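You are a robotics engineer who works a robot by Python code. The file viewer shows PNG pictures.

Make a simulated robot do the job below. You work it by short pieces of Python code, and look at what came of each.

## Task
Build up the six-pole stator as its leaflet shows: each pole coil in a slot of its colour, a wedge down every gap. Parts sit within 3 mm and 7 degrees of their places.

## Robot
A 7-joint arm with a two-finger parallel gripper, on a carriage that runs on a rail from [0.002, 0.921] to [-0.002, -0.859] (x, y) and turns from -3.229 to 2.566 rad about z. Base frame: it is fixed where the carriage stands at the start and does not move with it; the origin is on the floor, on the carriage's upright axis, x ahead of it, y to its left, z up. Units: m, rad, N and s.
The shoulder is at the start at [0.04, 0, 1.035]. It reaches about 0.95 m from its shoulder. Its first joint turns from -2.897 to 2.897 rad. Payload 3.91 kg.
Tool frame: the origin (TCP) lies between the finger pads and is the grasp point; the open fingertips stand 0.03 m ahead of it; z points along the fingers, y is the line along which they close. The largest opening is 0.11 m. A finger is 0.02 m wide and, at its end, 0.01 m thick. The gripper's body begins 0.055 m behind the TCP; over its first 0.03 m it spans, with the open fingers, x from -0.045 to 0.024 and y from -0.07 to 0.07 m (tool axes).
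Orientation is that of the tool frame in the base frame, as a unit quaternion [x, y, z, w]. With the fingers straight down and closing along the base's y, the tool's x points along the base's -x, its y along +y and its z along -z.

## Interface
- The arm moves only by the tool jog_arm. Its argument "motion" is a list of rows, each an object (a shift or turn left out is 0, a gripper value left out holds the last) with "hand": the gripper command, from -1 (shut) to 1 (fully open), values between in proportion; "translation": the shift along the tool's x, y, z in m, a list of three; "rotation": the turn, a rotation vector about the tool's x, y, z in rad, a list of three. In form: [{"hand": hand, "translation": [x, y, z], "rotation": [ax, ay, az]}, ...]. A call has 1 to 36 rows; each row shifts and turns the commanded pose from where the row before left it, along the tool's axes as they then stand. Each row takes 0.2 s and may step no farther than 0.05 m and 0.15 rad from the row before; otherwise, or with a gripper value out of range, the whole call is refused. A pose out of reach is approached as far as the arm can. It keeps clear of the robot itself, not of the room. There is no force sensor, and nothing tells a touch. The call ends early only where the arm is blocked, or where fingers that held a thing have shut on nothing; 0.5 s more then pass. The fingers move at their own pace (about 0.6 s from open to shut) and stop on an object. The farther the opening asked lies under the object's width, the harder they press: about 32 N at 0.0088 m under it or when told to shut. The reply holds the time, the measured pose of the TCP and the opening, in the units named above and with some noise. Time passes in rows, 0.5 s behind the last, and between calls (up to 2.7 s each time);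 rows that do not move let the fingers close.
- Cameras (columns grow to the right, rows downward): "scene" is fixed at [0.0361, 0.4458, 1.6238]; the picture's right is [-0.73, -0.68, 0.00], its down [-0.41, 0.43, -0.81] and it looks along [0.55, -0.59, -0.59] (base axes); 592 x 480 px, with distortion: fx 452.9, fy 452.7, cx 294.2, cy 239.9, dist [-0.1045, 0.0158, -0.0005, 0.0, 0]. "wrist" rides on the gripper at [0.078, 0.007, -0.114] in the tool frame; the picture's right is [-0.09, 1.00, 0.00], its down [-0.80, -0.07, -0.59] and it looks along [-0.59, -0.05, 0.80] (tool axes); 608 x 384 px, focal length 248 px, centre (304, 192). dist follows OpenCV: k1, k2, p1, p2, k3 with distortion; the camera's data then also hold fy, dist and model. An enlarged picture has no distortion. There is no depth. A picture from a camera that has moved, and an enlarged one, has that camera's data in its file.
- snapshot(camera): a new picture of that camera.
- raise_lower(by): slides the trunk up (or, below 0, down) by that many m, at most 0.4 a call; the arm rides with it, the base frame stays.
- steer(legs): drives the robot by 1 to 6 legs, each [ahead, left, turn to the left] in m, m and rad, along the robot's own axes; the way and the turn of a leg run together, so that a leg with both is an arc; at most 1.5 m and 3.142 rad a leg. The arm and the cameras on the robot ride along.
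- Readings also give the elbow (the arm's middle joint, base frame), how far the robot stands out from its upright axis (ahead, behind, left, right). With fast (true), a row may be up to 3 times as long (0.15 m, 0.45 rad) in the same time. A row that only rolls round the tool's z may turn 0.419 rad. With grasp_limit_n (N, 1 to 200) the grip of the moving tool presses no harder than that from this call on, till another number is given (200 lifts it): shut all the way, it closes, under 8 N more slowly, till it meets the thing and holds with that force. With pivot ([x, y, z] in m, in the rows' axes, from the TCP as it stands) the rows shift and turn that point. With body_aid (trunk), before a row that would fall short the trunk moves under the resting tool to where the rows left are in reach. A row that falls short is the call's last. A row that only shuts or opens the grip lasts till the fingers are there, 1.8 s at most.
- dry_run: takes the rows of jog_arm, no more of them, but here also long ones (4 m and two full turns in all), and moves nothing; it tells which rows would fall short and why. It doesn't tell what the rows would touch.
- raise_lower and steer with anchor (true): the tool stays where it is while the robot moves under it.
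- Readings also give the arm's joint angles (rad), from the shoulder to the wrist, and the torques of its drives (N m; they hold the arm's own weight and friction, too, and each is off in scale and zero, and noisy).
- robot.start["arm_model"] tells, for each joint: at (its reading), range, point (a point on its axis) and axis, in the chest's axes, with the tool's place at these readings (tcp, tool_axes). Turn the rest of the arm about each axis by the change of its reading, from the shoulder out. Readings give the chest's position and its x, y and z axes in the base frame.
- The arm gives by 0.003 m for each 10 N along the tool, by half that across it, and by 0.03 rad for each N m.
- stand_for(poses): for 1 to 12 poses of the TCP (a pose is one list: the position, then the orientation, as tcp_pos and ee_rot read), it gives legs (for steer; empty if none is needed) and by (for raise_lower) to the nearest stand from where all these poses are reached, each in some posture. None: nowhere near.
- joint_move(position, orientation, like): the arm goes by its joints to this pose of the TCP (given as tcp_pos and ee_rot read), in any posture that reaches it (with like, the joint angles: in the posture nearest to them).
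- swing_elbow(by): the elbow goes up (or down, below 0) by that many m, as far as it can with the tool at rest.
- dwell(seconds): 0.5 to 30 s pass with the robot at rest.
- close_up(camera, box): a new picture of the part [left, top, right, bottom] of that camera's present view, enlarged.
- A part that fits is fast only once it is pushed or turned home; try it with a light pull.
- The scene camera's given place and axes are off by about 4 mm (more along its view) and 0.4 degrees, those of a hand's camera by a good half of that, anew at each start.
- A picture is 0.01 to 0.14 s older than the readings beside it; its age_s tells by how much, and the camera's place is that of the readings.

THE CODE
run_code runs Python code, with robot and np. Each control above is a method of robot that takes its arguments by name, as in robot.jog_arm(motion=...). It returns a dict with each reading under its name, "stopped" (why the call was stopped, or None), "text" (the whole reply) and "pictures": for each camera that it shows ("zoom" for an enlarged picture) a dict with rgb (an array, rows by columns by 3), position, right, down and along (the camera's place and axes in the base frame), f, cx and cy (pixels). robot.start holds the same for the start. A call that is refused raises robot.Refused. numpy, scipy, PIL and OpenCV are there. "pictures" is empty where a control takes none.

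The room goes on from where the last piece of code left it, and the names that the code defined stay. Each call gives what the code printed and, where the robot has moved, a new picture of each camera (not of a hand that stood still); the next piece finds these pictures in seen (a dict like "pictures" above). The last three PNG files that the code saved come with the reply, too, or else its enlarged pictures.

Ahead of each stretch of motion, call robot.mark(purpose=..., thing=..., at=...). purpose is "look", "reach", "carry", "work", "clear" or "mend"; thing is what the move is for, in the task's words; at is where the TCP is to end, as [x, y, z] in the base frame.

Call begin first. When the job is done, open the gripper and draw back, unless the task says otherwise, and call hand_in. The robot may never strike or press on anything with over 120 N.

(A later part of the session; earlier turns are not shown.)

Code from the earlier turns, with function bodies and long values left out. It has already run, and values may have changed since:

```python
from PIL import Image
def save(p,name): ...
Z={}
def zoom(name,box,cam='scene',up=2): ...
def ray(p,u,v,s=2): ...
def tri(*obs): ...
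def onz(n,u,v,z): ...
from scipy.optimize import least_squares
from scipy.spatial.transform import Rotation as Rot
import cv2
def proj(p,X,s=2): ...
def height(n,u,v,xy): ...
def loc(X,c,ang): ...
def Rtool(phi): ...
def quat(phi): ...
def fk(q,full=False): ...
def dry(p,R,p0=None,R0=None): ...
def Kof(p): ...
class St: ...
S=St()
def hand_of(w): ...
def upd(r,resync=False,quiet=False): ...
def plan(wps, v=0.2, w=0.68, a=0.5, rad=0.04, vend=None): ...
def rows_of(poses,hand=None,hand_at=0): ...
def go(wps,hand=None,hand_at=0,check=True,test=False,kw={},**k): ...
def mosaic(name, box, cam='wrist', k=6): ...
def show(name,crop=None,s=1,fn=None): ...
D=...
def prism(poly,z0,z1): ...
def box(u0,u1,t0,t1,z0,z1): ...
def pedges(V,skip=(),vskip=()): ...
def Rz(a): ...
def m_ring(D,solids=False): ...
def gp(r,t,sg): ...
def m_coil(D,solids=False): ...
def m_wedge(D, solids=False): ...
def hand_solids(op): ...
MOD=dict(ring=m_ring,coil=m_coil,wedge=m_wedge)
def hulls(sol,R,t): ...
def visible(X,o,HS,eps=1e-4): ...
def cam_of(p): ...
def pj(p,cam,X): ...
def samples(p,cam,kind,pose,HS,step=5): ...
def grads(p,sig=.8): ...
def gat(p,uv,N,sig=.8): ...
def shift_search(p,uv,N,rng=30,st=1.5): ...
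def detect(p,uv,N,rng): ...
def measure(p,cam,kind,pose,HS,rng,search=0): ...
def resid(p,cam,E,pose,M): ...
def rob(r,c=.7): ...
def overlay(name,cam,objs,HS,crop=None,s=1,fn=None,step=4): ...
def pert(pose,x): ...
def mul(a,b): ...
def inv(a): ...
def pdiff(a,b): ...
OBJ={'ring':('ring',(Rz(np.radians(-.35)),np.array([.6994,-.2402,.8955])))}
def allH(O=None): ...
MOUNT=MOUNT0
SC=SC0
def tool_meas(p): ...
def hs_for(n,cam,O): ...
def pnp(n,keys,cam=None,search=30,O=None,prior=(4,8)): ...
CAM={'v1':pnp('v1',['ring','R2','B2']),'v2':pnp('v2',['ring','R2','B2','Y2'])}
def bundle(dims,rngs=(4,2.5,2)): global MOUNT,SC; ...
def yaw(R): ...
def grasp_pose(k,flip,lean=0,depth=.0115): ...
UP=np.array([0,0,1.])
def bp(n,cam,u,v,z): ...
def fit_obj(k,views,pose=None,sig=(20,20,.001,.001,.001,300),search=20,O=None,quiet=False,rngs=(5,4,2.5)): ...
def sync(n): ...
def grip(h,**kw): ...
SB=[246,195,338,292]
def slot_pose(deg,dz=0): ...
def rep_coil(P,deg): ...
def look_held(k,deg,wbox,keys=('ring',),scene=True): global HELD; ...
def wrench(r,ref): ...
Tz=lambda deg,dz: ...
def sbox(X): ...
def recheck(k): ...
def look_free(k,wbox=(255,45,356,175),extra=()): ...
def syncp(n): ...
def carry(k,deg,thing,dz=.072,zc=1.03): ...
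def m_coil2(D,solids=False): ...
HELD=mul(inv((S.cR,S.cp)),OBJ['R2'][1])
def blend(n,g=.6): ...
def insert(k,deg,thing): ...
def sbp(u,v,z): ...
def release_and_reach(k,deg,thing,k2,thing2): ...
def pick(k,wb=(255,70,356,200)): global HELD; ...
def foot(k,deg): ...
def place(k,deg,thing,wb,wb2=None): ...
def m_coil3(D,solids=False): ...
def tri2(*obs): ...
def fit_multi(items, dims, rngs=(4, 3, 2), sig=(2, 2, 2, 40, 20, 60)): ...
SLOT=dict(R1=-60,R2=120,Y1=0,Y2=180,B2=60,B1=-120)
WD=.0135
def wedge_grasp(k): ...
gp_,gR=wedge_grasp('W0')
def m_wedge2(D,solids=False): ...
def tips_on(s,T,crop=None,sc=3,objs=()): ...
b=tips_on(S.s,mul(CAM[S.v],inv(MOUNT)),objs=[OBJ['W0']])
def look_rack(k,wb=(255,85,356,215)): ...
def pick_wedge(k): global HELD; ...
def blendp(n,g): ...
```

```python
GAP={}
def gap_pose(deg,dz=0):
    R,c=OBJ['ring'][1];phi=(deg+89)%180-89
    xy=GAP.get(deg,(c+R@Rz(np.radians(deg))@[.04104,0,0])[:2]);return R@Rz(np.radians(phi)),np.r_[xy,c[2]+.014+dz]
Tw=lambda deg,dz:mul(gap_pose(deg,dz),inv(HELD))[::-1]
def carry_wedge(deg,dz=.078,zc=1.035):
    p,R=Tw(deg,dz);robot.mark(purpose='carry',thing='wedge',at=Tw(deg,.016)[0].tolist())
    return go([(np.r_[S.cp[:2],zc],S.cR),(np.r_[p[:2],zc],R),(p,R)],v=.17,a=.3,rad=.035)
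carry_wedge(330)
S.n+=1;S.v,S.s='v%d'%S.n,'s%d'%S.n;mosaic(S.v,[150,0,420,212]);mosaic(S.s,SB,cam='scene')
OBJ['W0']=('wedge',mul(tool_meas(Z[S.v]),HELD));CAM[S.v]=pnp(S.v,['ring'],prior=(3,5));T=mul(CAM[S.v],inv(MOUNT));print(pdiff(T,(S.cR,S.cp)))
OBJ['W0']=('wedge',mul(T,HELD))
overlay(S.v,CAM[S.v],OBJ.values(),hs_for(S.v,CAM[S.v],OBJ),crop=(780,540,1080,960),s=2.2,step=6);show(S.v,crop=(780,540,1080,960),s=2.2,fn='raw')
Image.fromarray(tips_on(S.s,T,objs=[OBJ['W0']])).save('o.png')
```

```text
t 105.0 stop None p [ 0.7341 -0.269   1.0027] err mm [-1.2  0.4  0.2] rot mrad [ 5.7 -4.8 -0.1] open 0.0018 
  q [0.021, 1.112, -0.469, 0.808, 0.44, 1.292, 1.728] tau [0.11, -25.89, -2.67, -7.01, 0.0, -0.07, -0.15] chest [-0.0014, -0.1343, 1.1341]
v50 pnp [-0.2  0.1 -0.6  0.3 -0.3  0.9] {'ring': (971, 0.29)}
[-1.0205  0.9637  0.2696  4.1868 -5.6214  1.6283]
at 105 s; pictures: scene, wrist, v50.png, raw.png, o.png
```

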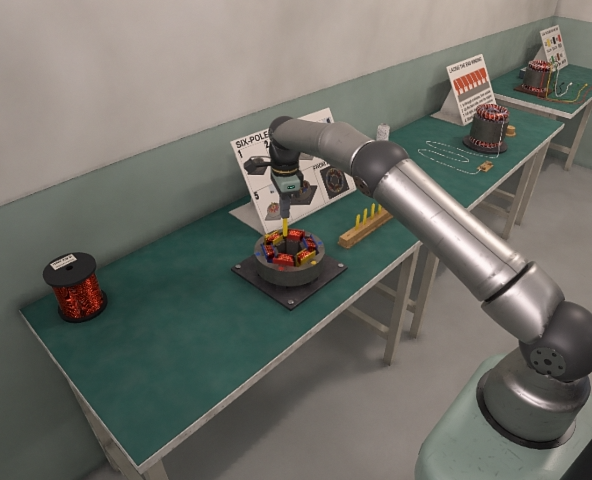

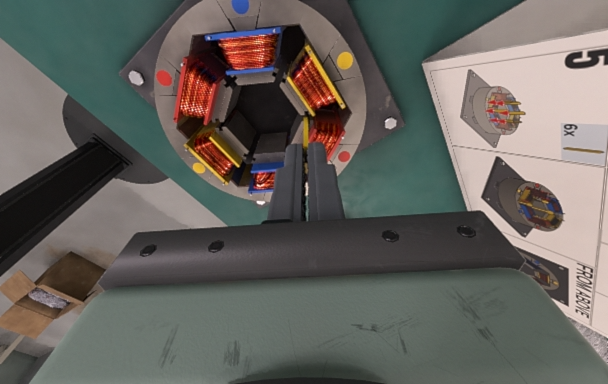

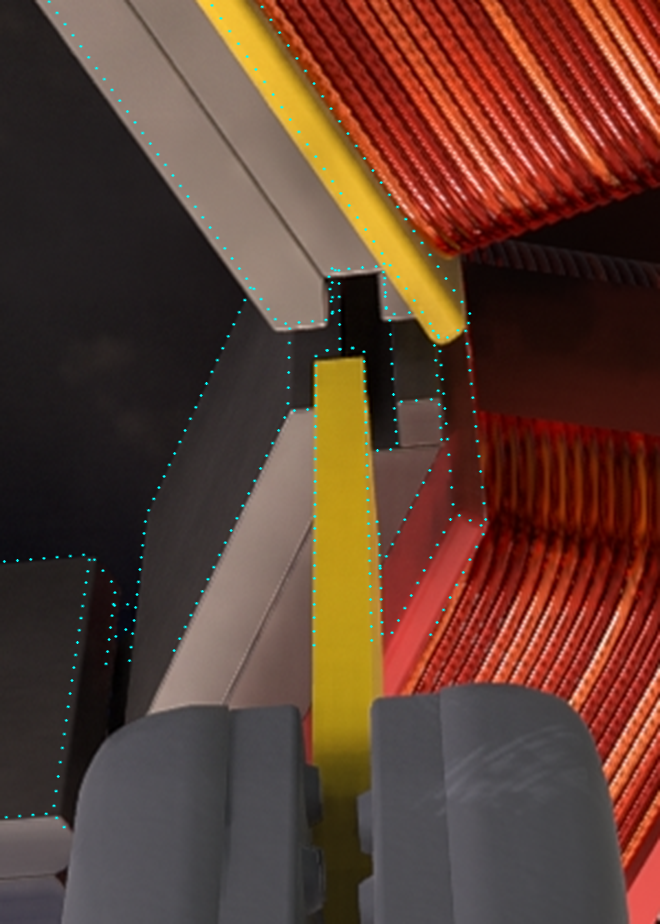

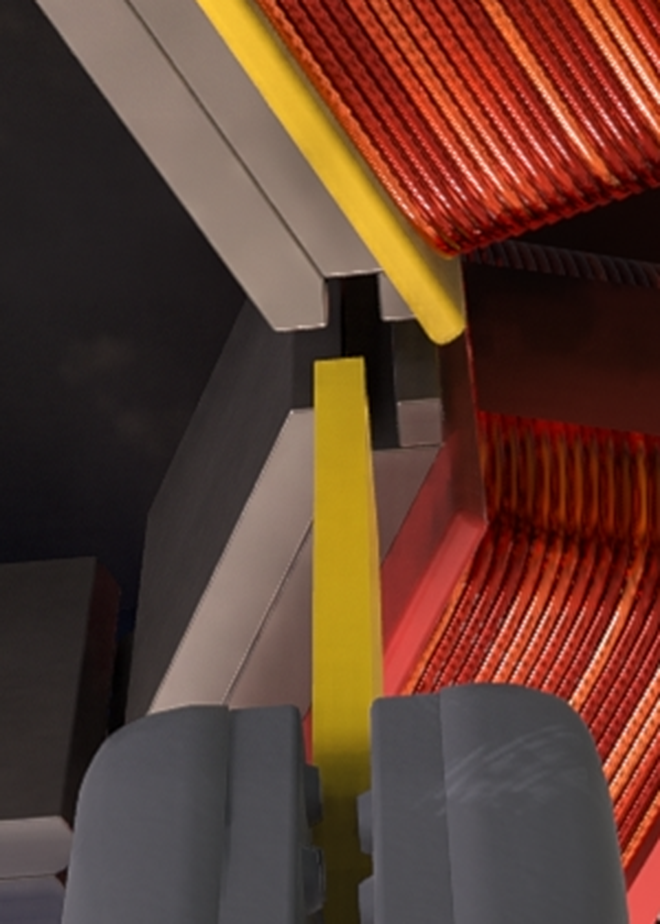

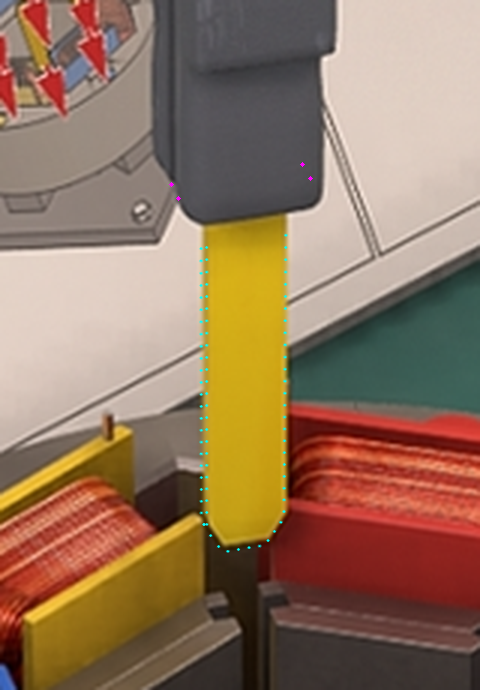

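```python
def fit_coils(v,ks=None):
    for k in ks or SLOT:
        P=fit_obj(k,[(v,CAM[v])],slot_pose(SLOT[k]),sig=(1,1,.1,8,8,20),search=0,quiet=True);OBJ[k]=('coil',P);print(k,end='');rep_coil(P,SLOT[k])
def nb(deg): return [k for k in SLOT if abs((SLOT[k]-deg+180)%360-180)<31]
def set_gap(deg):
    pts=[]
    for k in nb(deg):
        sg=1 if (deg-SLOT[k])%360==30 else -1;u,t=gp((D['r2']+D['r3'])/2,D['gd'],sg);P=OBJ[k][1];pts.append(P[0]@np.array([u,t,-D['zc']])/1000+P[1])
    GAP[deg]=np.mean(pts,0)[:2];print(' gap',deg,[loc(p,OBJ['ring'][1][1],np.radians(deg)).round(2) for p in pts])
def rep_w(P,deg):
    L=mul(inv(gap_pose(deg)),P);tip=(L[0]@[0,0,-D['wl']/1000]+L[1])*1000+[0,0,14]
    print(' wedge in gap frame: top',(L[1]*1000).round(2),'tip (z over shoe)',tip.round(2),'rot',(Rot.from_matrix(L[0]).as_rotvec()*1000).round(1));return tip
def fit_held_wedge(k,views,T,dims=(),sig=(.7,.3,.5,6,25,10),search=8):
    global HELD
    H0=Hh=HELD
    for it,rng in enumerate((5,4,2.5)):
        OBJ[k]=('wedge',mul(T,Hh));Ms=[(n,cam,measure(Z[n],cam,*OBJ[k],hs_for(n,cam,OBJ),rng,search if it==0 else 0)) for n,cam in views];Ms=[m for m in Ms if m[2]]
        def f(x,c):
            d=dict(D)
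            for j,a in enumerate(dims): d[a]+=x[6+j]
            h=pert(Hh,x);E=MOD['wedge'](d);return np.concatenate([rob(resid(Z[n],cam,E,mul(T,h),m),c)*m['w']*.5 for n,cam,m in Ms]+[pdiff(h,H0)/sig,x[6:]/3])
        x=least_squares(f,np.zeros(6+len(dims)),args=(rng,)).x;x=least_squares(f,x,args=(rng/3.5,)).x;Hh=pert(Hh,x)
        for j,a in enumerate(dims): D[a]+=x[6+j]
    HELD=Hh;OBJ[k]=('wedge',mul(T,Hh));E=MOD['wedge'](D)
    print(' in-hand change',pdiff(Hh,H0).round(1),[(n,len(m['w']),np.median(np.abs(resid(Z[n],cam,E,OBJ[k][1],m))).round(2).item()) for n,cam,m in Ms])
fit_coils(S.v)
for g in(30,90,150,210,270,330): set_gap(g)
fit_held_wedge('W0',[(S.v,CAM[S.v]),(S.s,SC)],T,dims=['wl']);print(D['wl']);rep_w(OBJ['W0'][1],330)
def wview(k,deg,sc=2):
    v,s=S.v,S.s;X=gap_pose(deg)[1]-UP*.014;u=pj(Z[v],CAM[v],X);objs=[OBJ[k]]+[OBJ[c] for c in nb(deg)]
    a=overlay(v,CAM[v],objs,hs_for(v,CAM[v],OBJ),crop=(int(u[0])-80,int(u[1])-100,int(u[0])+80,int(u[1])+150),s=sc,fn='',step=6)
    u=pj(Z[s],SC,X);b=overlay(s,SC,objs[:1],hs_for(s,SC,OBJ),crop=(int(u[0])-80,int(u[1])-170,int(u[0])+80,int(u[1])+80),s=sc,fn='',step=6)
    Image.fromarray(np.hstack([a,b])).save('o.png')
wview('W0',330)
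```

```text
R1 slot frame: top [ 0.16 -0.01 -0.  ] dovetail foot [ 0.1   0.07 -0.01] rot [ 1.3  0.9 -1.6]
R2 slot frame: top [ 0.04  0.37 -0.01] dovetail foot [ 0.02  0.35 -0.01] rot [-0.5  0.5  2.5]
Y1 slot frame: top [-0.64 -0.1   0.01] dovetail foot [-0.56 -0.13  0.02] rot [-0.9 -1.3  4. ]
Y2 slot frame: top [-0.84 -0.02  0.01] dovetail foot [-0.69  0.1   0.02] rot [ 1.5 -2.4  5.3]
B2 slot frame: top [ 0.27 -0.29 -0.01] dovetail foot [ 0.36 -0.15 -0.01] rot [ 2.2 -1.3  0.1]
B1 slot frame: top [0.18 0.49 0.01] dovetail foot [0.23 0.42 0.01] rot [-1.2 -0.7  1.5]
 gap 30 [array([40.33, -6.23, -0.04]), array([41.43,  6.3 , -0.08])]
 gap 90 [array([40.96,  6.67,  0.01]), array([41.16, -6.74, -0.02])]
 gap 150 [array([41.18, -6.12, -0.  ]), array([40.49,  5.88, -0.09])]
 gap 210 [array([40.19, -6.06, -0.04]), array([41.01,  6.86,  0.  ])]
 gap 270 [array([41.12,  6.5 ,  0.01]), array([41.4 , -6.09, -0.03])]
 gap 330 [array([41.22, -6.41,  0.05]), array([40.67,  5.9 , -0.02])]
 in-hand change [ 0.  -0.1  0.  -0.4 -4.2  0.2] [('v50', 62, 0.19), ('s50', 64, 0.29)]
79.03649900599025
 wedge in gap frame: top [-1.3   0.69 78.26] tip (z over shoe) [-1.04  0.87 13.23] rot [ 2.3 -3.2  1.4]
at 105 s; pictures: o.png
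```

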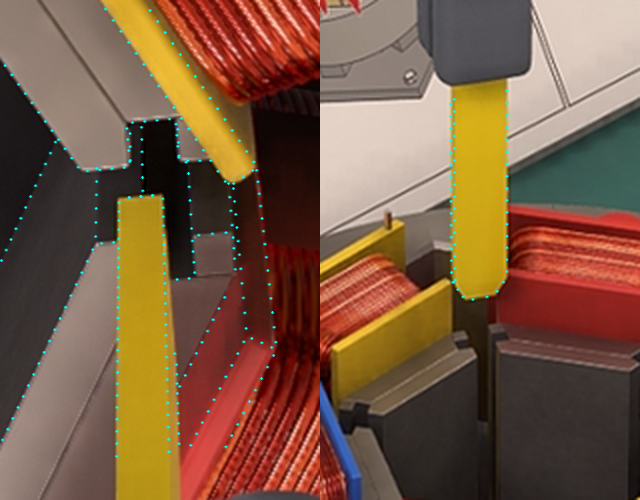

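```python
def look_wedge(k,deg,wb=None,fit=True,scene=True):
    S.n+=1;S.v,S.s=v,s='v%d'%S.n,'s%d'%S.n
    if wb is None:
        a=np.linspace(0,6.3,40);X=OBJ['ring'][1][1]+.097*np.stack([np.cos(a),np.sin(a),0*a],1);U=pj(dict(f=248,cx=304,cy=192),mul((S.R,S.p),MOUNT),X)
        wb=[max(0,U[:,0].min()),max(0,U[:,1].min()),min(608,U[:,0].max()),min(225,U[:,1].max())]
    mosaic(v,wb);mosaic(s,SB,cam='scene')
    if fit: OBJ[k]=('wedge',mul(tool_meas(Z[v]),HELD))
    CAM[v]=pnp(v,['ring'],prior=(3,5));T=mul(CAM[v],inv(MOUNT));print(' tool vs cmd',pdiff(T,(S.cR,S.cp)).round(1))
    if fit: OBJ[k]=('wedge',mul(T,HELD))
    for c in nb(deg): OBJ[c]=('coil',fit_obj(c,[(v,CAM[v])],sig=(.5,.5,.05,3,3,10),search=0,quiet=True))
    set_gap(deg)
    if fit:
        fit_held_wedge(k,[(v,CAM[v])]+[(s,SC)]*scene,T);tip=rep_w(OBJ[k][1],deg);wview(k,deg);return tip
blend(S.v,.7);go([Tw(330,.0678)],v=.03,a=.08);tip=look_wedge('W0',330)
```

```text
t 106.2 stop None p [ 0.7332 -0.2699  0.9909] err mm [-1.9 -0.2 -1.4] rot mrad [ 1.9 -3.1  2.4] open 0.0018 
  q [0.024, 1.124, -0.466, 0.812, 0.443, 1.274, 1.724] tau [-0.48, -26.42, -2.99, -7.05, -0.12, -0.08, -0.11] chest [-0.0013, -0.1343, 1.1341]
v51 pnp [-0.  -0.2  0.4 -0.1 -0.4  1.2] {'ring': (986, 0.29)}
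 tool vs cmd [-0.8 -0.3 -0.3  0.7 -4.2  2.1]
 gap 330 [array([41.22, -6.4 ,  0.05]), array([40.66,  5.9 , -0.01])]
 in-hand change [ 0.  -0.  -0.  -0.8 -0.5 -0.5] [('v51', 67, 0.1), ('s51', 62, 0.22)]
 wedge in gap frame: top [-0.49 -0.63 67.51] tip (z over shoe) [-0.17 -0.46  2.48] rot [ 2.2 -4.1  2.6]
at 106 s; pictures: scene, wrist, o.png
```

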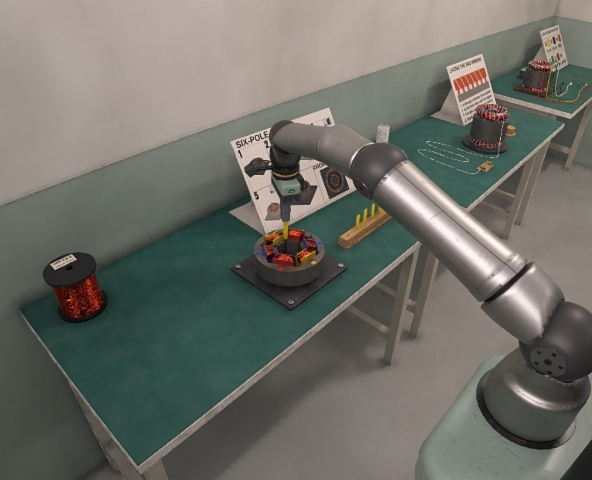

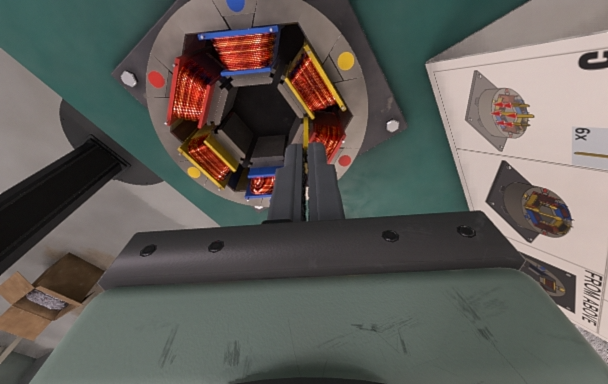

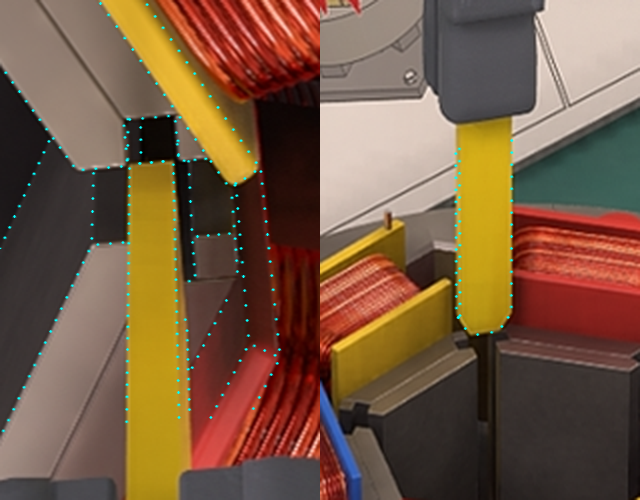

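```python
ZF=.9086
def feed(k,deg,g=.4):
    ref=S.r;blend(S.v,g);p,R=Tw(deg,.056);robot.mark(purpose='work',thing='wedge',at=[p[0],p[1],ZF+.0317])
    r=go([Tw(deg,.066),(p,R)],v=.02,a=.06,rad=.0005);F=wrench(r,ref);print('F on tool',F)
    if abs(F[2])<5:
        r=go([(np.r_[p[:2],ZF+.0317],R)],v=.04,a=.08);print('F on tool',wrench(r,ref));return True
feed('W0',330);tip=look_wedge('W0',330)
```

```text
t 107.4 stop None p [ 0.7365 -0.2701  0.9805] err mm [ 1.4 -0.4 -0. ] rot mrad [-0.2  2.7  2. ] open 0.0018 
  q [0.028, 1.15, -0.464, 0.791, 0.442, 1.278, 1.731] tau [-0.31, -26.69, -2.73, -6.87, 0.02, -0.06, -0.2] chest [-0.0014, -0.1343, 1.134]
F on tool [-0.1 -0.5  0.3]
t 109.3 stop None p [ 0.7362 -0.271   0.9388] err mm [ 1.1 -1.3 -1.5] rot mrad [-0.2  2.7  2. ] open 0.0018 
  q [0.028, 1.197, -0.452, 0.81, 0.45, 1.211, 1.724] tau [0.06, -26.21, -2.34, -6.61, -0.07, -0.1, -0.19] chest [-0.0012, -0.1343, 1.1341]
F on tool [-0.1 -0.3  1.3]
v52 pnp [-0.7  1.3  0.7 -3.9  0.8  0.8] {'ring': (646, 0.56)}
 tool vs cmd [ 0.4  0.4 -0.  -5.2  5.   2.8]
 gap 330 [array([41.19, -6.39,  0.02]), array([40.76,  5.92, -0.06])]
 in-hand change [0. 0. 0. 0. 0. 0.] []
 wedge in gap frame: top [ 0.08  0.39 15.77] tip (z over shoe) [ -0.06  -0.16 -49.26] rot [-7.   1.8  2.8]
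at 109 s; pictures: scene, wrist, o.png
```

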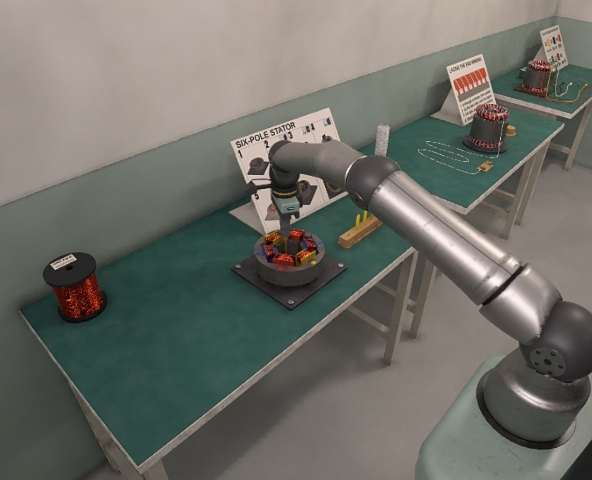

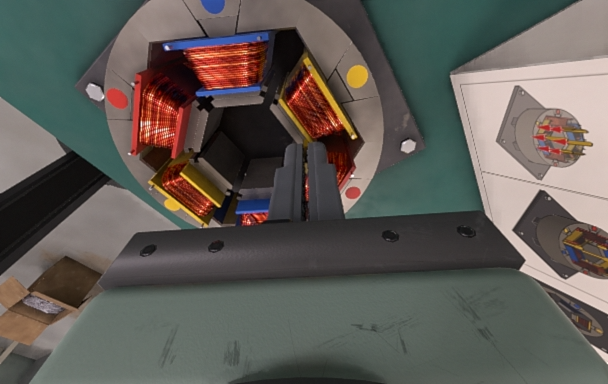

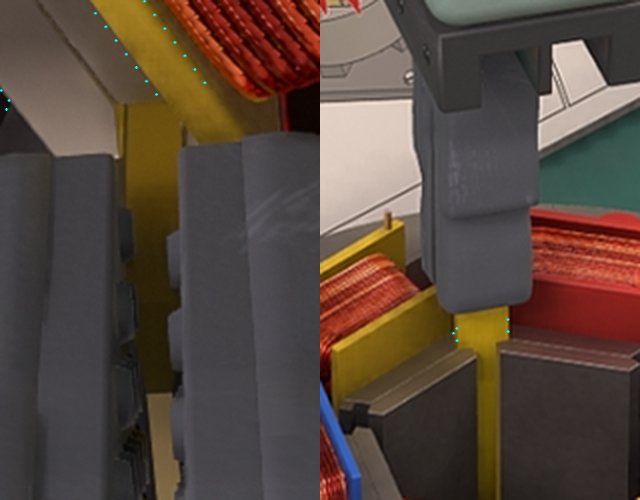

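```python
robot.mark(purpose='clear',thing='wedge',at=S.cp.tolist())
grip(hand_of(.016))
def peek(deg,sc=2):
    S.n+=1;S.v,S.s=v,s='v%d'%S.n,'s%d'%S.n;mosaic(v,[255,115,356,179]);X=gap_pose(deg)[1]-UP*.014;mosaic(s,sbox(X),cam='scene');u=pj(Z[s],SC,X).astype(int)
    a=Image.fromarray(Z[v]['rgb']).crop((180,0,430,384)).resize((325,500));b=Image.fromarray(Z[s]['rgb']).crop((u[0]-80,u[1]-170,u[0]+80,u[1]+80)).resize((320,500),Image.LANCZOS)
    Image.fromarray(np.hstack([np.array(a),np.array(b)])).save('o.png')
peek(330)
```

```text
t 109.9 stop None p [ 0.7362 -0.2709  0.9388] err mm [ 1.1 -1.2 -1.5] rot mrad [-1.2  4.4  3. ] open 0.0158 
  q [0.028, 1.197, -0.452, 0.812, 0.45, 1.211, 1.724] tau [-0.2, -26.74, -2.73, -6.89, -0.07, -0.02, -0.11] chest [-0.0012, -0.1343, 1.1341]
at 110 s; pictures: scene, wrist, o.png
```

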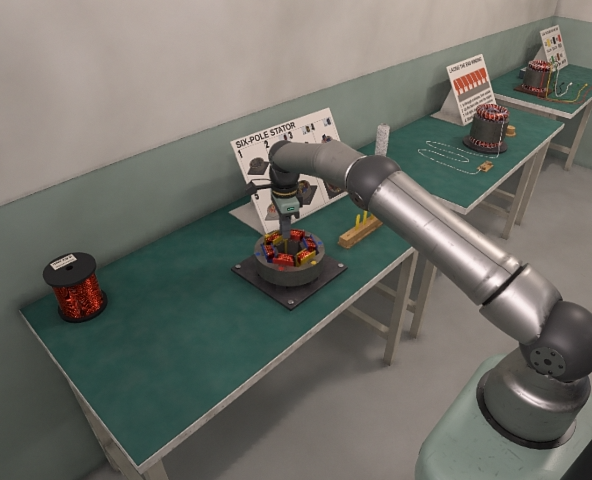

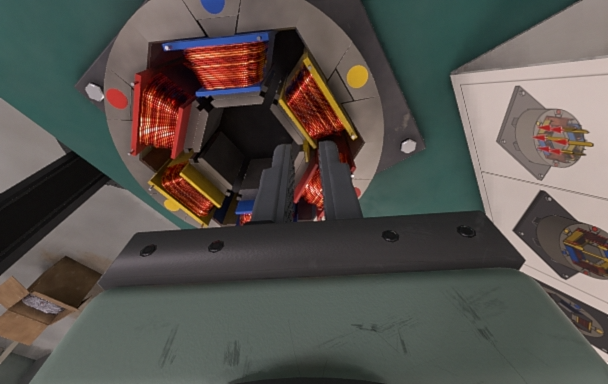

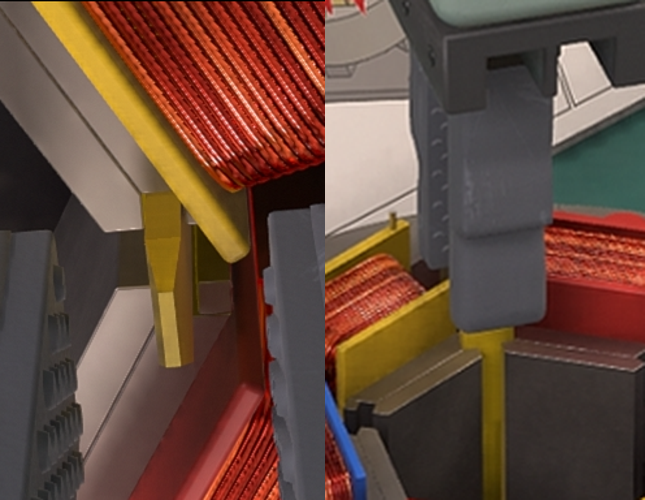

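```python
def wedge_height(k,deg,views):
    out=[]
    for n,cam in views:
        best=[]
        for dz in np.arange(-6,19,.25):
            OBJ[k]=('wedge',gap_pose(deg,dz/1000));O={c:OBJ[c] for c in list(SLOT)+[k]};p=Z[n]
            if not best: HS0=hs_for(n,cam,{c:OBJ[c] for c in SLOT})
            idx,fr,uv,N=samples(p,cam,*OBJ[k],HS0+hulls(MOD['wedge'](D,True),*OBJ[k][1]),step=2);m=idx>=8
            best.append((np.sqrt(np.linalg.norm(gat(p,uv[m,None],N[m]),axis=2)).mean() if m.sum()>3 else 0,dz))
        b=max(best);out.append((n,float(b[1]),round(float(b[0]),2),round(float(np.median([x[0] for x in best])),2)))
    OBJ[k]=('wedge',gap_pose(deg,out[0][1]/1000));print(k,'top vs flange top mm',out);return out[0][1]
look_wedge('W0',330,fit=False);wedge_height('W0',330,[(S.v,CAM[S.v])]);wview('W0',330)
# plate top from the foot of the far red slot, seen at the start
R_,c_=OBJ['ring'][1];Rs=R_@Rz(np.radians(-60))
for nm,(u,v) in dict(foot_topL=(604,362),foot_botL=(604,412),foot_botR=(738,429)).items():
    p=Z['ring'];d=SC[0]@[(u/2-p['cx'])/p['f'],(v/2-p['cy'])/p['f'],1];o=Rs.T@(SC[1]-c_);d=Rs.T@d;print(nm,((o+d*(.0715-o[0])/d[0])*1000).round(1))
```

```text
v54 pnp [-0.8  0.7  0.8 -0.1  0.1  0.3] {'ring': (978, 0.3)}
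 tool vs cmd [ 0.3  0.3 -0.2 -1.9  5.1  2.8]
 gap 330 [array([41.26, -6.28,  0.04]), array([40.68,  5.93, -0.05])]
W0 top vs flange top mm [('v54', 0.5, 3.31, 1.64)]
foot_topL [ 71.5  13.4 -51.4]
foot_botL [ 71.5  13.3 -64.1]
foot_botR [ 71.5 -14.6 -63.3]
at 110 s; pictures: o.png
```

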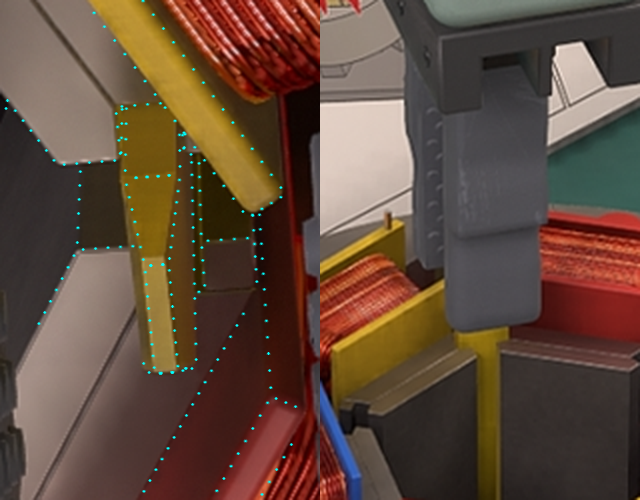

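```python
gp_,gR=wedge_grasp('W1')
robot.mark(purpose='reach',thing='wedge',at=gp_.tolist())
go([(S.cp+UP*.035,S.cR),(np.array([.665,-.295,.98]),gR)],hand=hand_of(.022),hand_at=2,rad=.02)
y0=S.r['chest position'][1];r=robot.steer(legs=[[0,-0.185,0]]);S.cp=S.cp+[0,r['chest position'][1]-y0,0];upd(r)
go([(gp_+UP*.05,gR),(gp_+UP*.028,gR)],v=.1,a=.25,rad=.012)
def over_rack(k):
    S.n+=1;S.v,S.s=v,s='v%d'%S.n,'s%d'%S.n;mosaic(v,[255,90,356,215]);mosaic(s,[322,182,418,258],cam='scene')
    fit_obj(k,[(s,SC)],sig=(2,2,.1,.1,.1,.1),search=10);k2='W%d'%(int(k[1])+1)
    CAM[v]=pnp(v,[k]+[k2]*(k2 in OBJ),prior=(2,2.5));T=mul(CAM[v],inv(MOUNT));print(' tool vs cmd',pdiff(T,(S.cR,S.cp)).round(1))
    a=overlay(v,CAM[v],[OBJ[k]],hs_for(v,CAM[v],OBJ),crop=(190,60,420,520),s=1,fn='');b=tips_on(s,T,sc=2,objs=[OBJ[k]]);Image.fromarray(np.hstack([a,b[:460]])).save('o.png')
over_rack('W1')
```

```text
t 111.7 stop None p [ 0.6648 -0.2942  0.9805] err mm [-0.2  0.8  0.5] rot mrad [-4.2 -1.4 -0.4] open 0.0218 
  q [0.028, 0.929, -0.408, 1.234, 0.372, 1.047, 1.107] tau [-0.4, -23.52, -3.14, -7.29, -0.14, 0.08, -0.07] chest [-0.0011, -0.1342, 1.1336]
t 113.4 stop None p [ 0.6648 -0.4752  0.9801] err mm [-0.2  5.   0.1] rot mrad [-4.2 -1.4 -0.4] open 0.0218 
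  q [0.028, 0.929, -0.408, 1.234, 0.372, 1.049, 1.108] tau [-0.18, -23.73, -3.05, -6.89, -0.07, -0.06, -0.14] chest [-0.0014, -0.3194, 1.1329]
t 114.6 stop None p [ 0.6599 -0.4963  0.9494] err mm [ 0.4  3.1 -0.2] rot mrad [-2.8  0.  -0.4] open 0.0218 
  q [0.065, 0.97, -0.394, 1.246, 0.384, 0.997, 1.07] tau [-0.51, -24.49, -2.35, -6.63, -0.04, -0.12, -0.12] chest [-0.0005, -0.319, 1.1331]
W1 fit [ 0.1 -0.2  0.  -0.   0.  -0. ] [ 0.658  -0.4995  0.9049] -0.06 [('s55', 58, 0.1)]
v55 pnp [ 0.8 -0.2  0.8 -0.1  0.3 -0.1] {'W1': (146, 0.2), 'W2': (149, 0.43)}
 tool vs cmd [ 1.5  4.   0.1 -3.8 -0.5 -2.5]
at 115 s; pictures: scene, wrist, o.png
```

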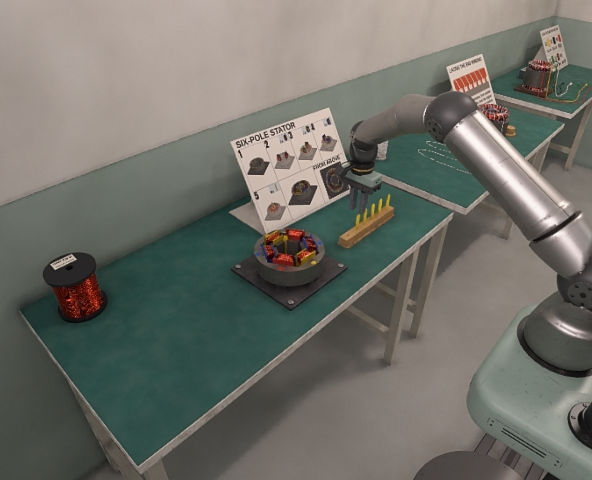

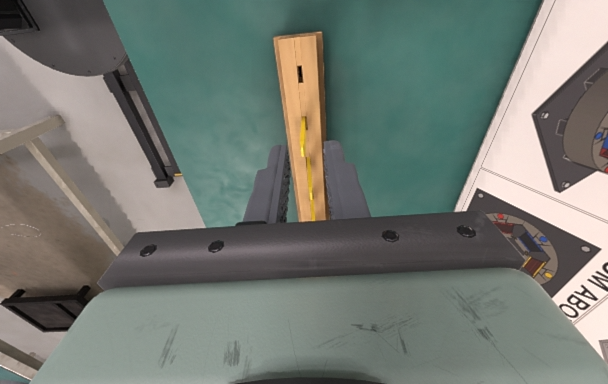

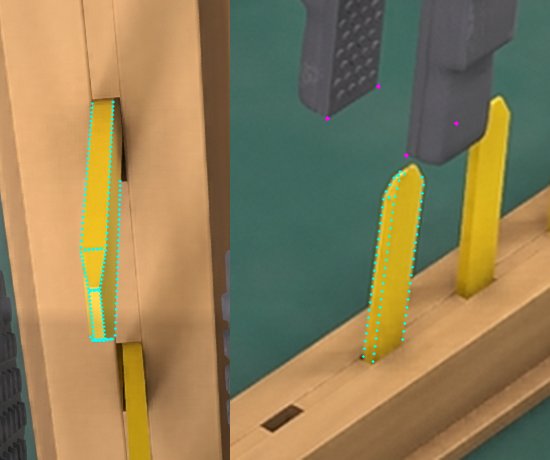

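```python
pick_wedge('W1');carry_wedge(30);tip=look_wedge('W1',30)
```

```text
t 115.8 stop None p [ 0.6581 -0.4988  0.9214] err mm [-1.4  0.6 -0.2] rot mrad [-2.8  0.  -0.4] open 0.0218 
  q [0.075, 1.011, -0.382, 1.25, 0.394, 0.953, 1.059] tau [0.0, -24.09, -2.97, -6.84, -0.07, -0.07, -0.06] chest [-0.0004, -0.319, 1.1331]
v56 pnp [ 0.8 -0.3  0.2  0.   0.4  0.4] {'W1': (167, 0.19)}
 tool vs cmd [-0.1  1.3  0.3 -3.1  0.8 -0.2]
t 116.4 stop None p [ 0.6594 -0.4995  0.9208] err mm [-0.1 -0.1 -0.8] rot mrad [-4.2 -1.4 -0.4] open 0.0019 
  q [0.077, 1.011, -0.382, 1.25, 0.394, 0.953, 1.058] tau [0.1, -24.59, -2.56, -6.53, -0.02, -0.14, -0.14] chest [-0.0005, -0.319, 1.1331]
[-0.0013 -0.      0.017 ]
t 119.8 stop None p [ 0.7337 -0.2278  1.0032] err mm [-0.5 -0.1 -0.3] rot mrad [-3.3 -3.7 -0.2] open 0.0019 
  q [-0.241, 1.056, -0.283, 0.869, 0.251, 1.237, 1.072] tau [-0.78, -25.89, -1.39, -7.39, 0.02, -0.12, -0.09] chest [-0.0005, -0.319, 1.1331]
v57 pnp [ 0.5  0.5  0.4  0.3 -0.1  0.9] {'ring': (956, 0.3)}
 tool vs cmd [ 0.3  0.9  0.3 -3.6 -3.   1.5]
 gap 30 [array([40.33, -6.23, -0.06]), array([41.48,  6.26, -0.07])]
 in-hand change [ 0.2 -0.  -0.2  0.2  1.9 -1.4] [('v57', 66, 0.27), ('s57', 69, 0.19)]
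 wedge in gap frame: top [ 0.65  0.79 78.46] tip (z over shoe) [ 0.69  0.57 13.42] rot [-2.8 -0.6  2.8]
at 120 s; pictures: scene, wrist, o.png
```

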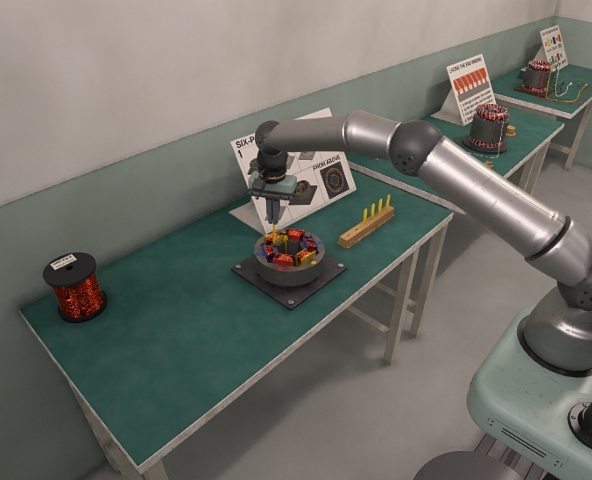

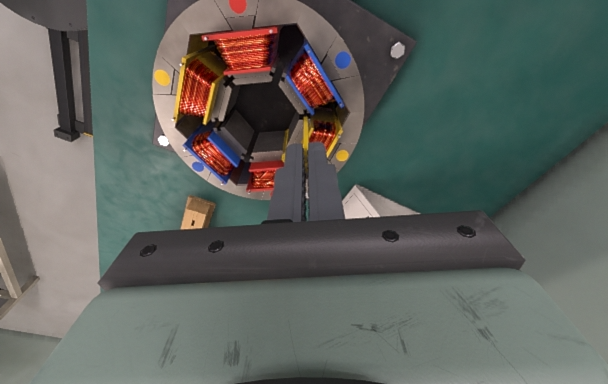

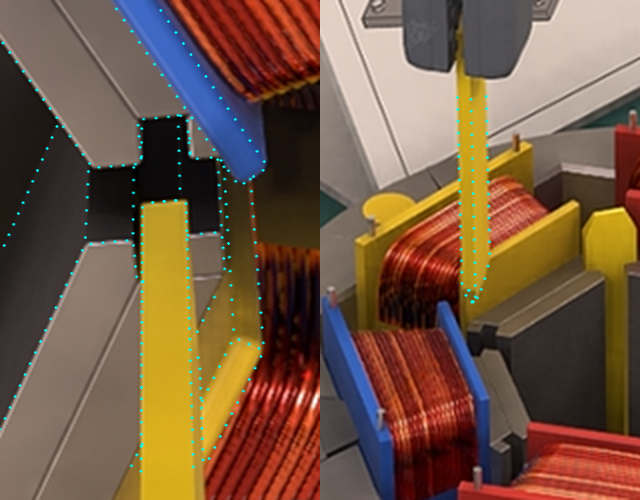

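```python
blend(S.v,.7);go([Tw(30,.0678)],v=.03,a=.08);tip=look_wedge('W1',30)
```

```text
t 120.9 stop None p [ 0.7351 -0.2282  0.9912] err mm [ 0.7 -0.4 -1.9] rot mrad [-1.8 -2.5  1.2] open 0.0019 
  q [-0.241, 1.066, -0.281, 0.88, 0.253, 1.216, 1.07] tau [0.09, -25.47, -1.66, -7.83, -0.1, -0.01, -0.1] chest [-0.0004, -0.3189, 1.1331]
v58 pnp [-0.3  0.2  1.3  0.2 -0.6  1.4] {'ring': (984, 0.3)}
 tool vs cmd [-0.1  0.7 -0.  -1.9 -3.1  2.8]
 gap 30 [array([40.33, -6.22, -0.05]), array([41.49,  6.26, -0.06])]
 in-hand change [ 0.2  0.  -0.2 -0.5 -1.5  0.2] [('v58', 69, 0.23), ('s58', 67, 0.14)]
 wedge in gap frame: top [ 0.33  0.75 68.01] tip (z over shoe) [0.51 0.38 2.97] rot [-4.7 -2.2  2.6]
at 121 s; pictures: scene, wrist, o.png
```

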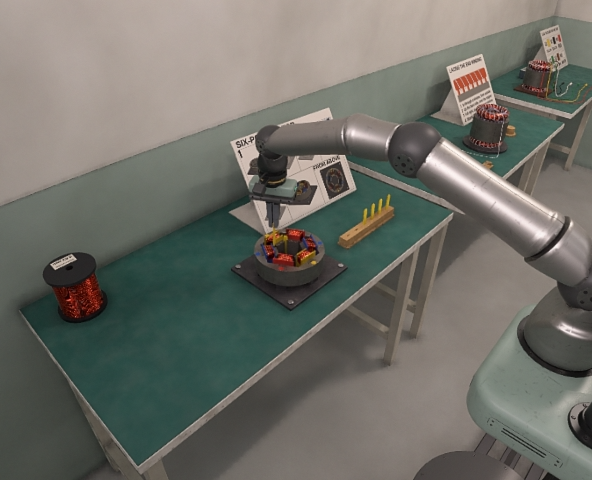

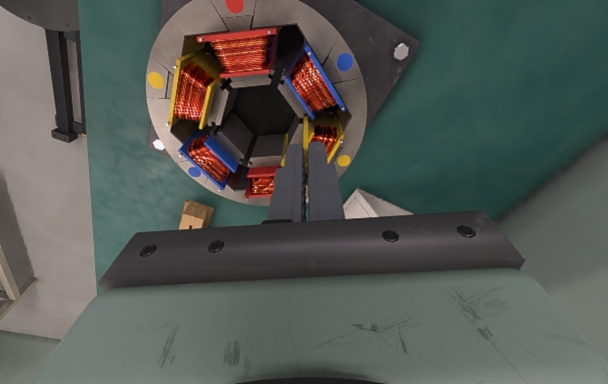

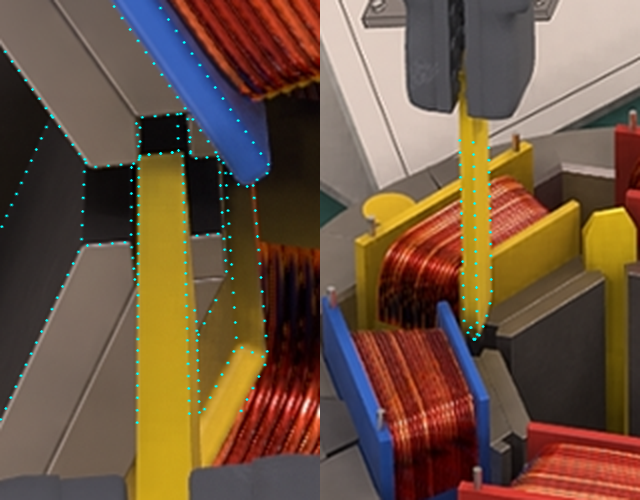

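```python
ok=feed('W1',30,.5);peek(30)
```

```text
t 122.1 stop None p [ 0.7345 -0.2292  0.9807] err mm [ 0.  -1.2 -0.4] rot mrad [ 2.9  2.2 -6.2] open 0.0019 
  q [-0.236, 1.084, -0.278, 0.88, 0.26, 1.206, 1.072] tau [-0.01, -24.96, -1.71, -7.22, -0.04, -0.03, -0.18] chest [-0.0006, -0.319, 1.1331]
F on tool [-0.  -0.1  1.3]
t 124.1 stop None p [ 0.7346 -0.2286  0.939 ] err mm [ 0.1 -0.6 -1.3] rot mrad [ 2.9  2.2 -6.2] open 0.0019 
  q [-0.234, 1.133, -0.269, 0.897, 0.265, 1.138, 1.068] tau [-0.01, -25.82, -1.65, -7.1, -0.07, 0.03, -0.15] chest [-0.0004, -0.319, 1.1331]
F on tool [ 0.3 -0.   0.8]
at 124 s; pictures: scene, wrist, o.png
```

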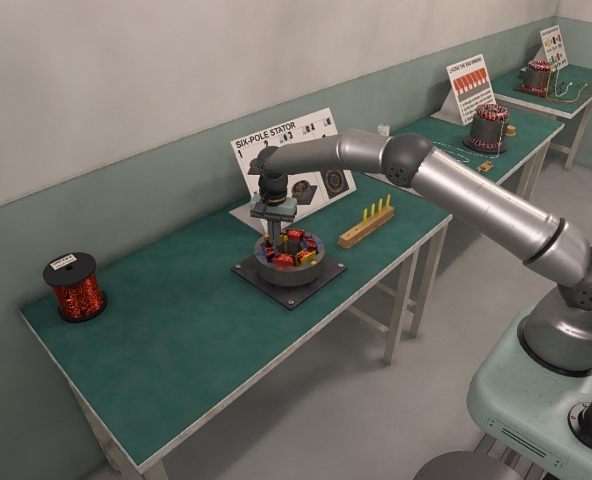

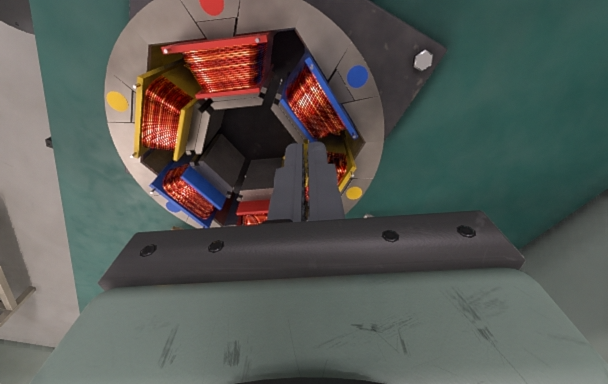

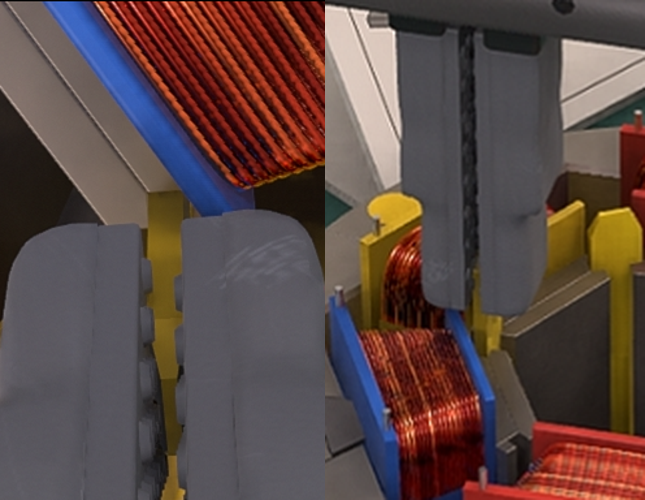

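```python
def let_go(k,deg):
    robot.mark(purpose='clear',thing='wedge',at=S.cp.tolist());grip(hand_of(.016))
    look_wedge(k,deg,fit=False);h=wedge_height(k,deg,[(S.v,CAM[S.v])]);wview(k,deg);return h
h=let_go('W1',30)
```

```text
t 124.6 stop None p [ 0.7345 -0.2287  0.9389] err mm [ 0.  -0.7 -1.4] rot mrad [1.9 0.5 2.7] open 0.0159 
  q [-0.232, 1.133, -0.267, 0.897, 0.264, 1.138, 1.059] tau [0.02, -25.85, -1.67, -7.39, -0.07, 0.01, -0.12] chest [-0.0005, -0.319, 1.1331]
v60 pnp [-0.4 -0.2  0.4  0.9  0.7  0.5] {'ring': (942, 0.35)}
 tool vs cmd [-0.4 -0.3 -1.   3.   1.7  2.6]
 gap 30 [array([40.39, -6.12, -0.06]), array([40.96,  6.28, -0.06])]
W1 top vs flange top mm [('v60', 0.5, 3.08, 1.79)]
at 125 s; pictures: scene, wrist, o.png
```

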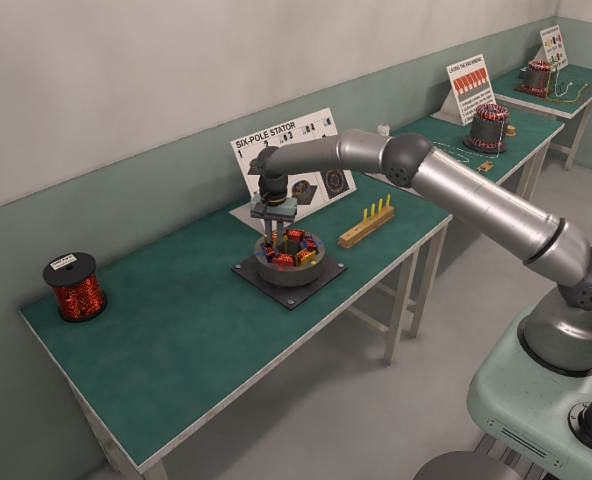

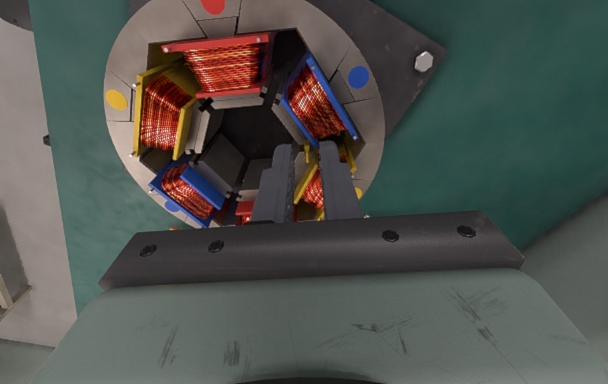

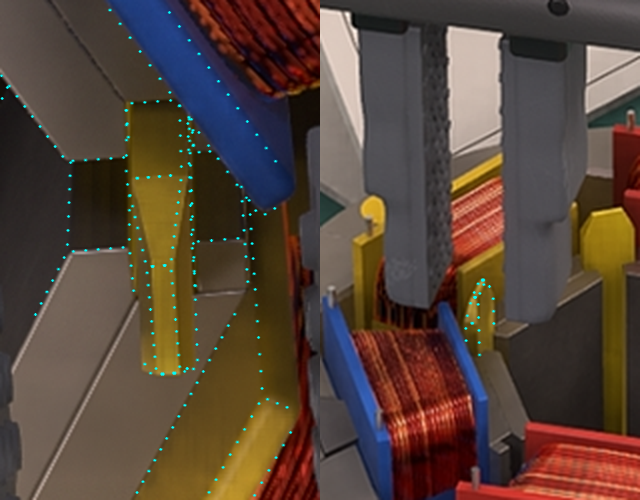

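```python
def to_rack(k):
    global gp_,gR
    gp_,gR=wedge_grasp(k);robot.mark(purpose='reach',thing='wedge',at=gp_.tolist())
    go([(np.r_[S.cp[:2],.975],S.cR),(np.r_[gp_[:2],.975],gR),(gp_+UP*.028,gR)],hand=hand_of(.022),hand_at=2,rad=.025);over_rack(k)
to_rack('W2')
```

```text
t 127.5 stop None p [ 0.6575 -0.5392  0.9494] err mm [-2.  -0.1 -0.2] rot mrad [ 1.4 -1.4 -1.8] open 0.0219 
  q [0.145, 0.998, -0.387, 1.183, 0.38, 1.026, 1.016] tau [-0.8, -23.93, -2.9, -7.4, -0.08, 0.09, -0.04] chest [-0.0006, -0.319, 1.1328]
W2 fit [-0.1  0.1 -0.   0.  -0.  -0. ] [ 0.6609 -0.5389  0.9052] -0.06 [('s61', 64, 0.14)]
v61 pnp [-0.3 -0.1 -0.1 -0.  -1.9 -3.3] {'W2': (139, 0.31), 'W3': (152, 0.66)}
 tool vs cmd [-1.8 -0.  -0.3  1.  -3.3 -5.1]
at 127 s; pictures: scene, wrist, o.png
```

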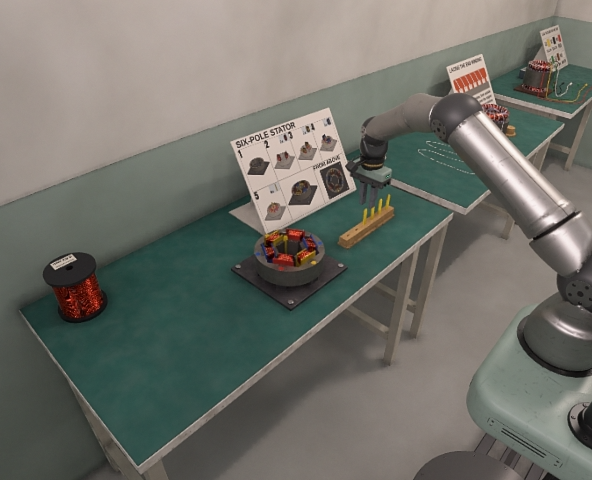

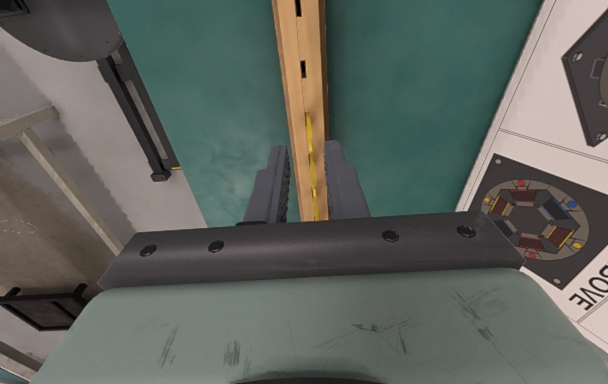

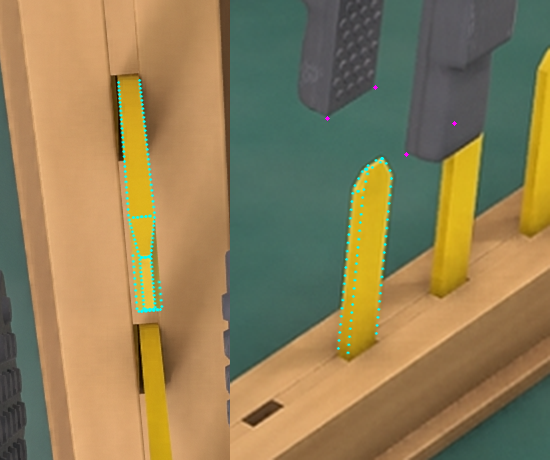

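```python
def refine_next(k):
    k2='W%d'%(int(k[1])+1);CAM[S.v]=pnp(S.v,[k,'rack'],cam=CAM[S.v],prior=(1,2.5),search=0)
    if k2 in OBJ:
        P=OBJ[k2][1];OBJ[k2]=('wedge',fit_obj(k2,[(S.v,CAM[S.v]),('sr',SC)],(P[0],np.r_[P[1][:2],.905]),sig=(1,1,.2,15,15,10),search=8))
refine_next('W2');pick_wedge('W2');carry_wedge(90);tip=look_wedge('W2',90)
```

```text
v61 pnp [-0.  -0.  -0.1 -0.  -0.4  0.1] {'W2': (140, 0.32)}
W3 fit [ 0.1 -0.3  0.1  5.   5.  -1.5] [ 0.6608 -0.579   0.9051] -0.09 [('v61', 132, 0.29), ('sr', 69, 0.18)]
t 128.7 stop None p [ 0.6585 -0.5402  0.9211] err mm [-1.  -1.1 -0.5] rot mrad [ 1.4 -1.4 -1.8] open 0.0219 
  q [0.15, 1.042, -0.377, 1.176, 0.389, 0.99, 1.014] tau [-0.5, -24.24, -2.62, -6.84, -0.09, -0.12, -0.05] chest [-0.0005, -0.319, 1.1328]
v62 pnp [ 0.1 -0.3  0.1 -0.1 -2.4  0. ] {'W2': (172, 0.31)}
 tool vs cmd [ 0.2 -0.5 -0.   0.4 -3.3 -1.7]
t 129.2 stop None p [ 0.6586 -0.5401  0.921 ] err mm [-0.9 -1.  -0.6] rot mrad [ 1.4 -1.4 -1.8] open 0.0019 
  q [0.15, 1.042, -0.377, 1.176, 0.389, 0.99, 1.014] tau [-0.17, -24.59, -2.71, -6.93, -0.07, 0.0, -0.14] chest [-0.0005, -0.319, 1.1328]
[0.0006 0.     0.0163]
t 133.4 stop None p [ 0.701  -0.2094  1.0025] err mm [ 0.7 -1.1 -0.3] rot mrad [-0.   1.6 -2.2] open 0.0019 
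  q [-0.183, 0.949, -0.054, 1.054, 0.051, 1.152, 0.14] tau [-0.33, -24.83, -0.17, -7.44, -0.04, -0.02, -0.15] chest [-0.0004, -0.319, 1.1328]
v63 pnp [ 0.8  0.3  1.2 -0.1 -0.   1.5] {'ring': (946, 0.31)}
 tool vs cmd [ 2.1  0.2  0.6 -1.3  2.  -0.3]
 gap 90 [array([40.97,  6.67, -0.02]), array([41.18, -6.44, -0.03])]
 in-hand change [-0.4 -0.   0.1  0.3  4.8 -1.8] [('v63', 65, 0.24), ('s63', 60, 0.24)]
 wedge in gap frame: top [ 0.15 -2.64 78.51] tip (z over shoe) [ 0.03 -2.1  13.47] rot [6.9 1.5 1.4]
at 133 s; pictures: scene, wrist, o.png
```

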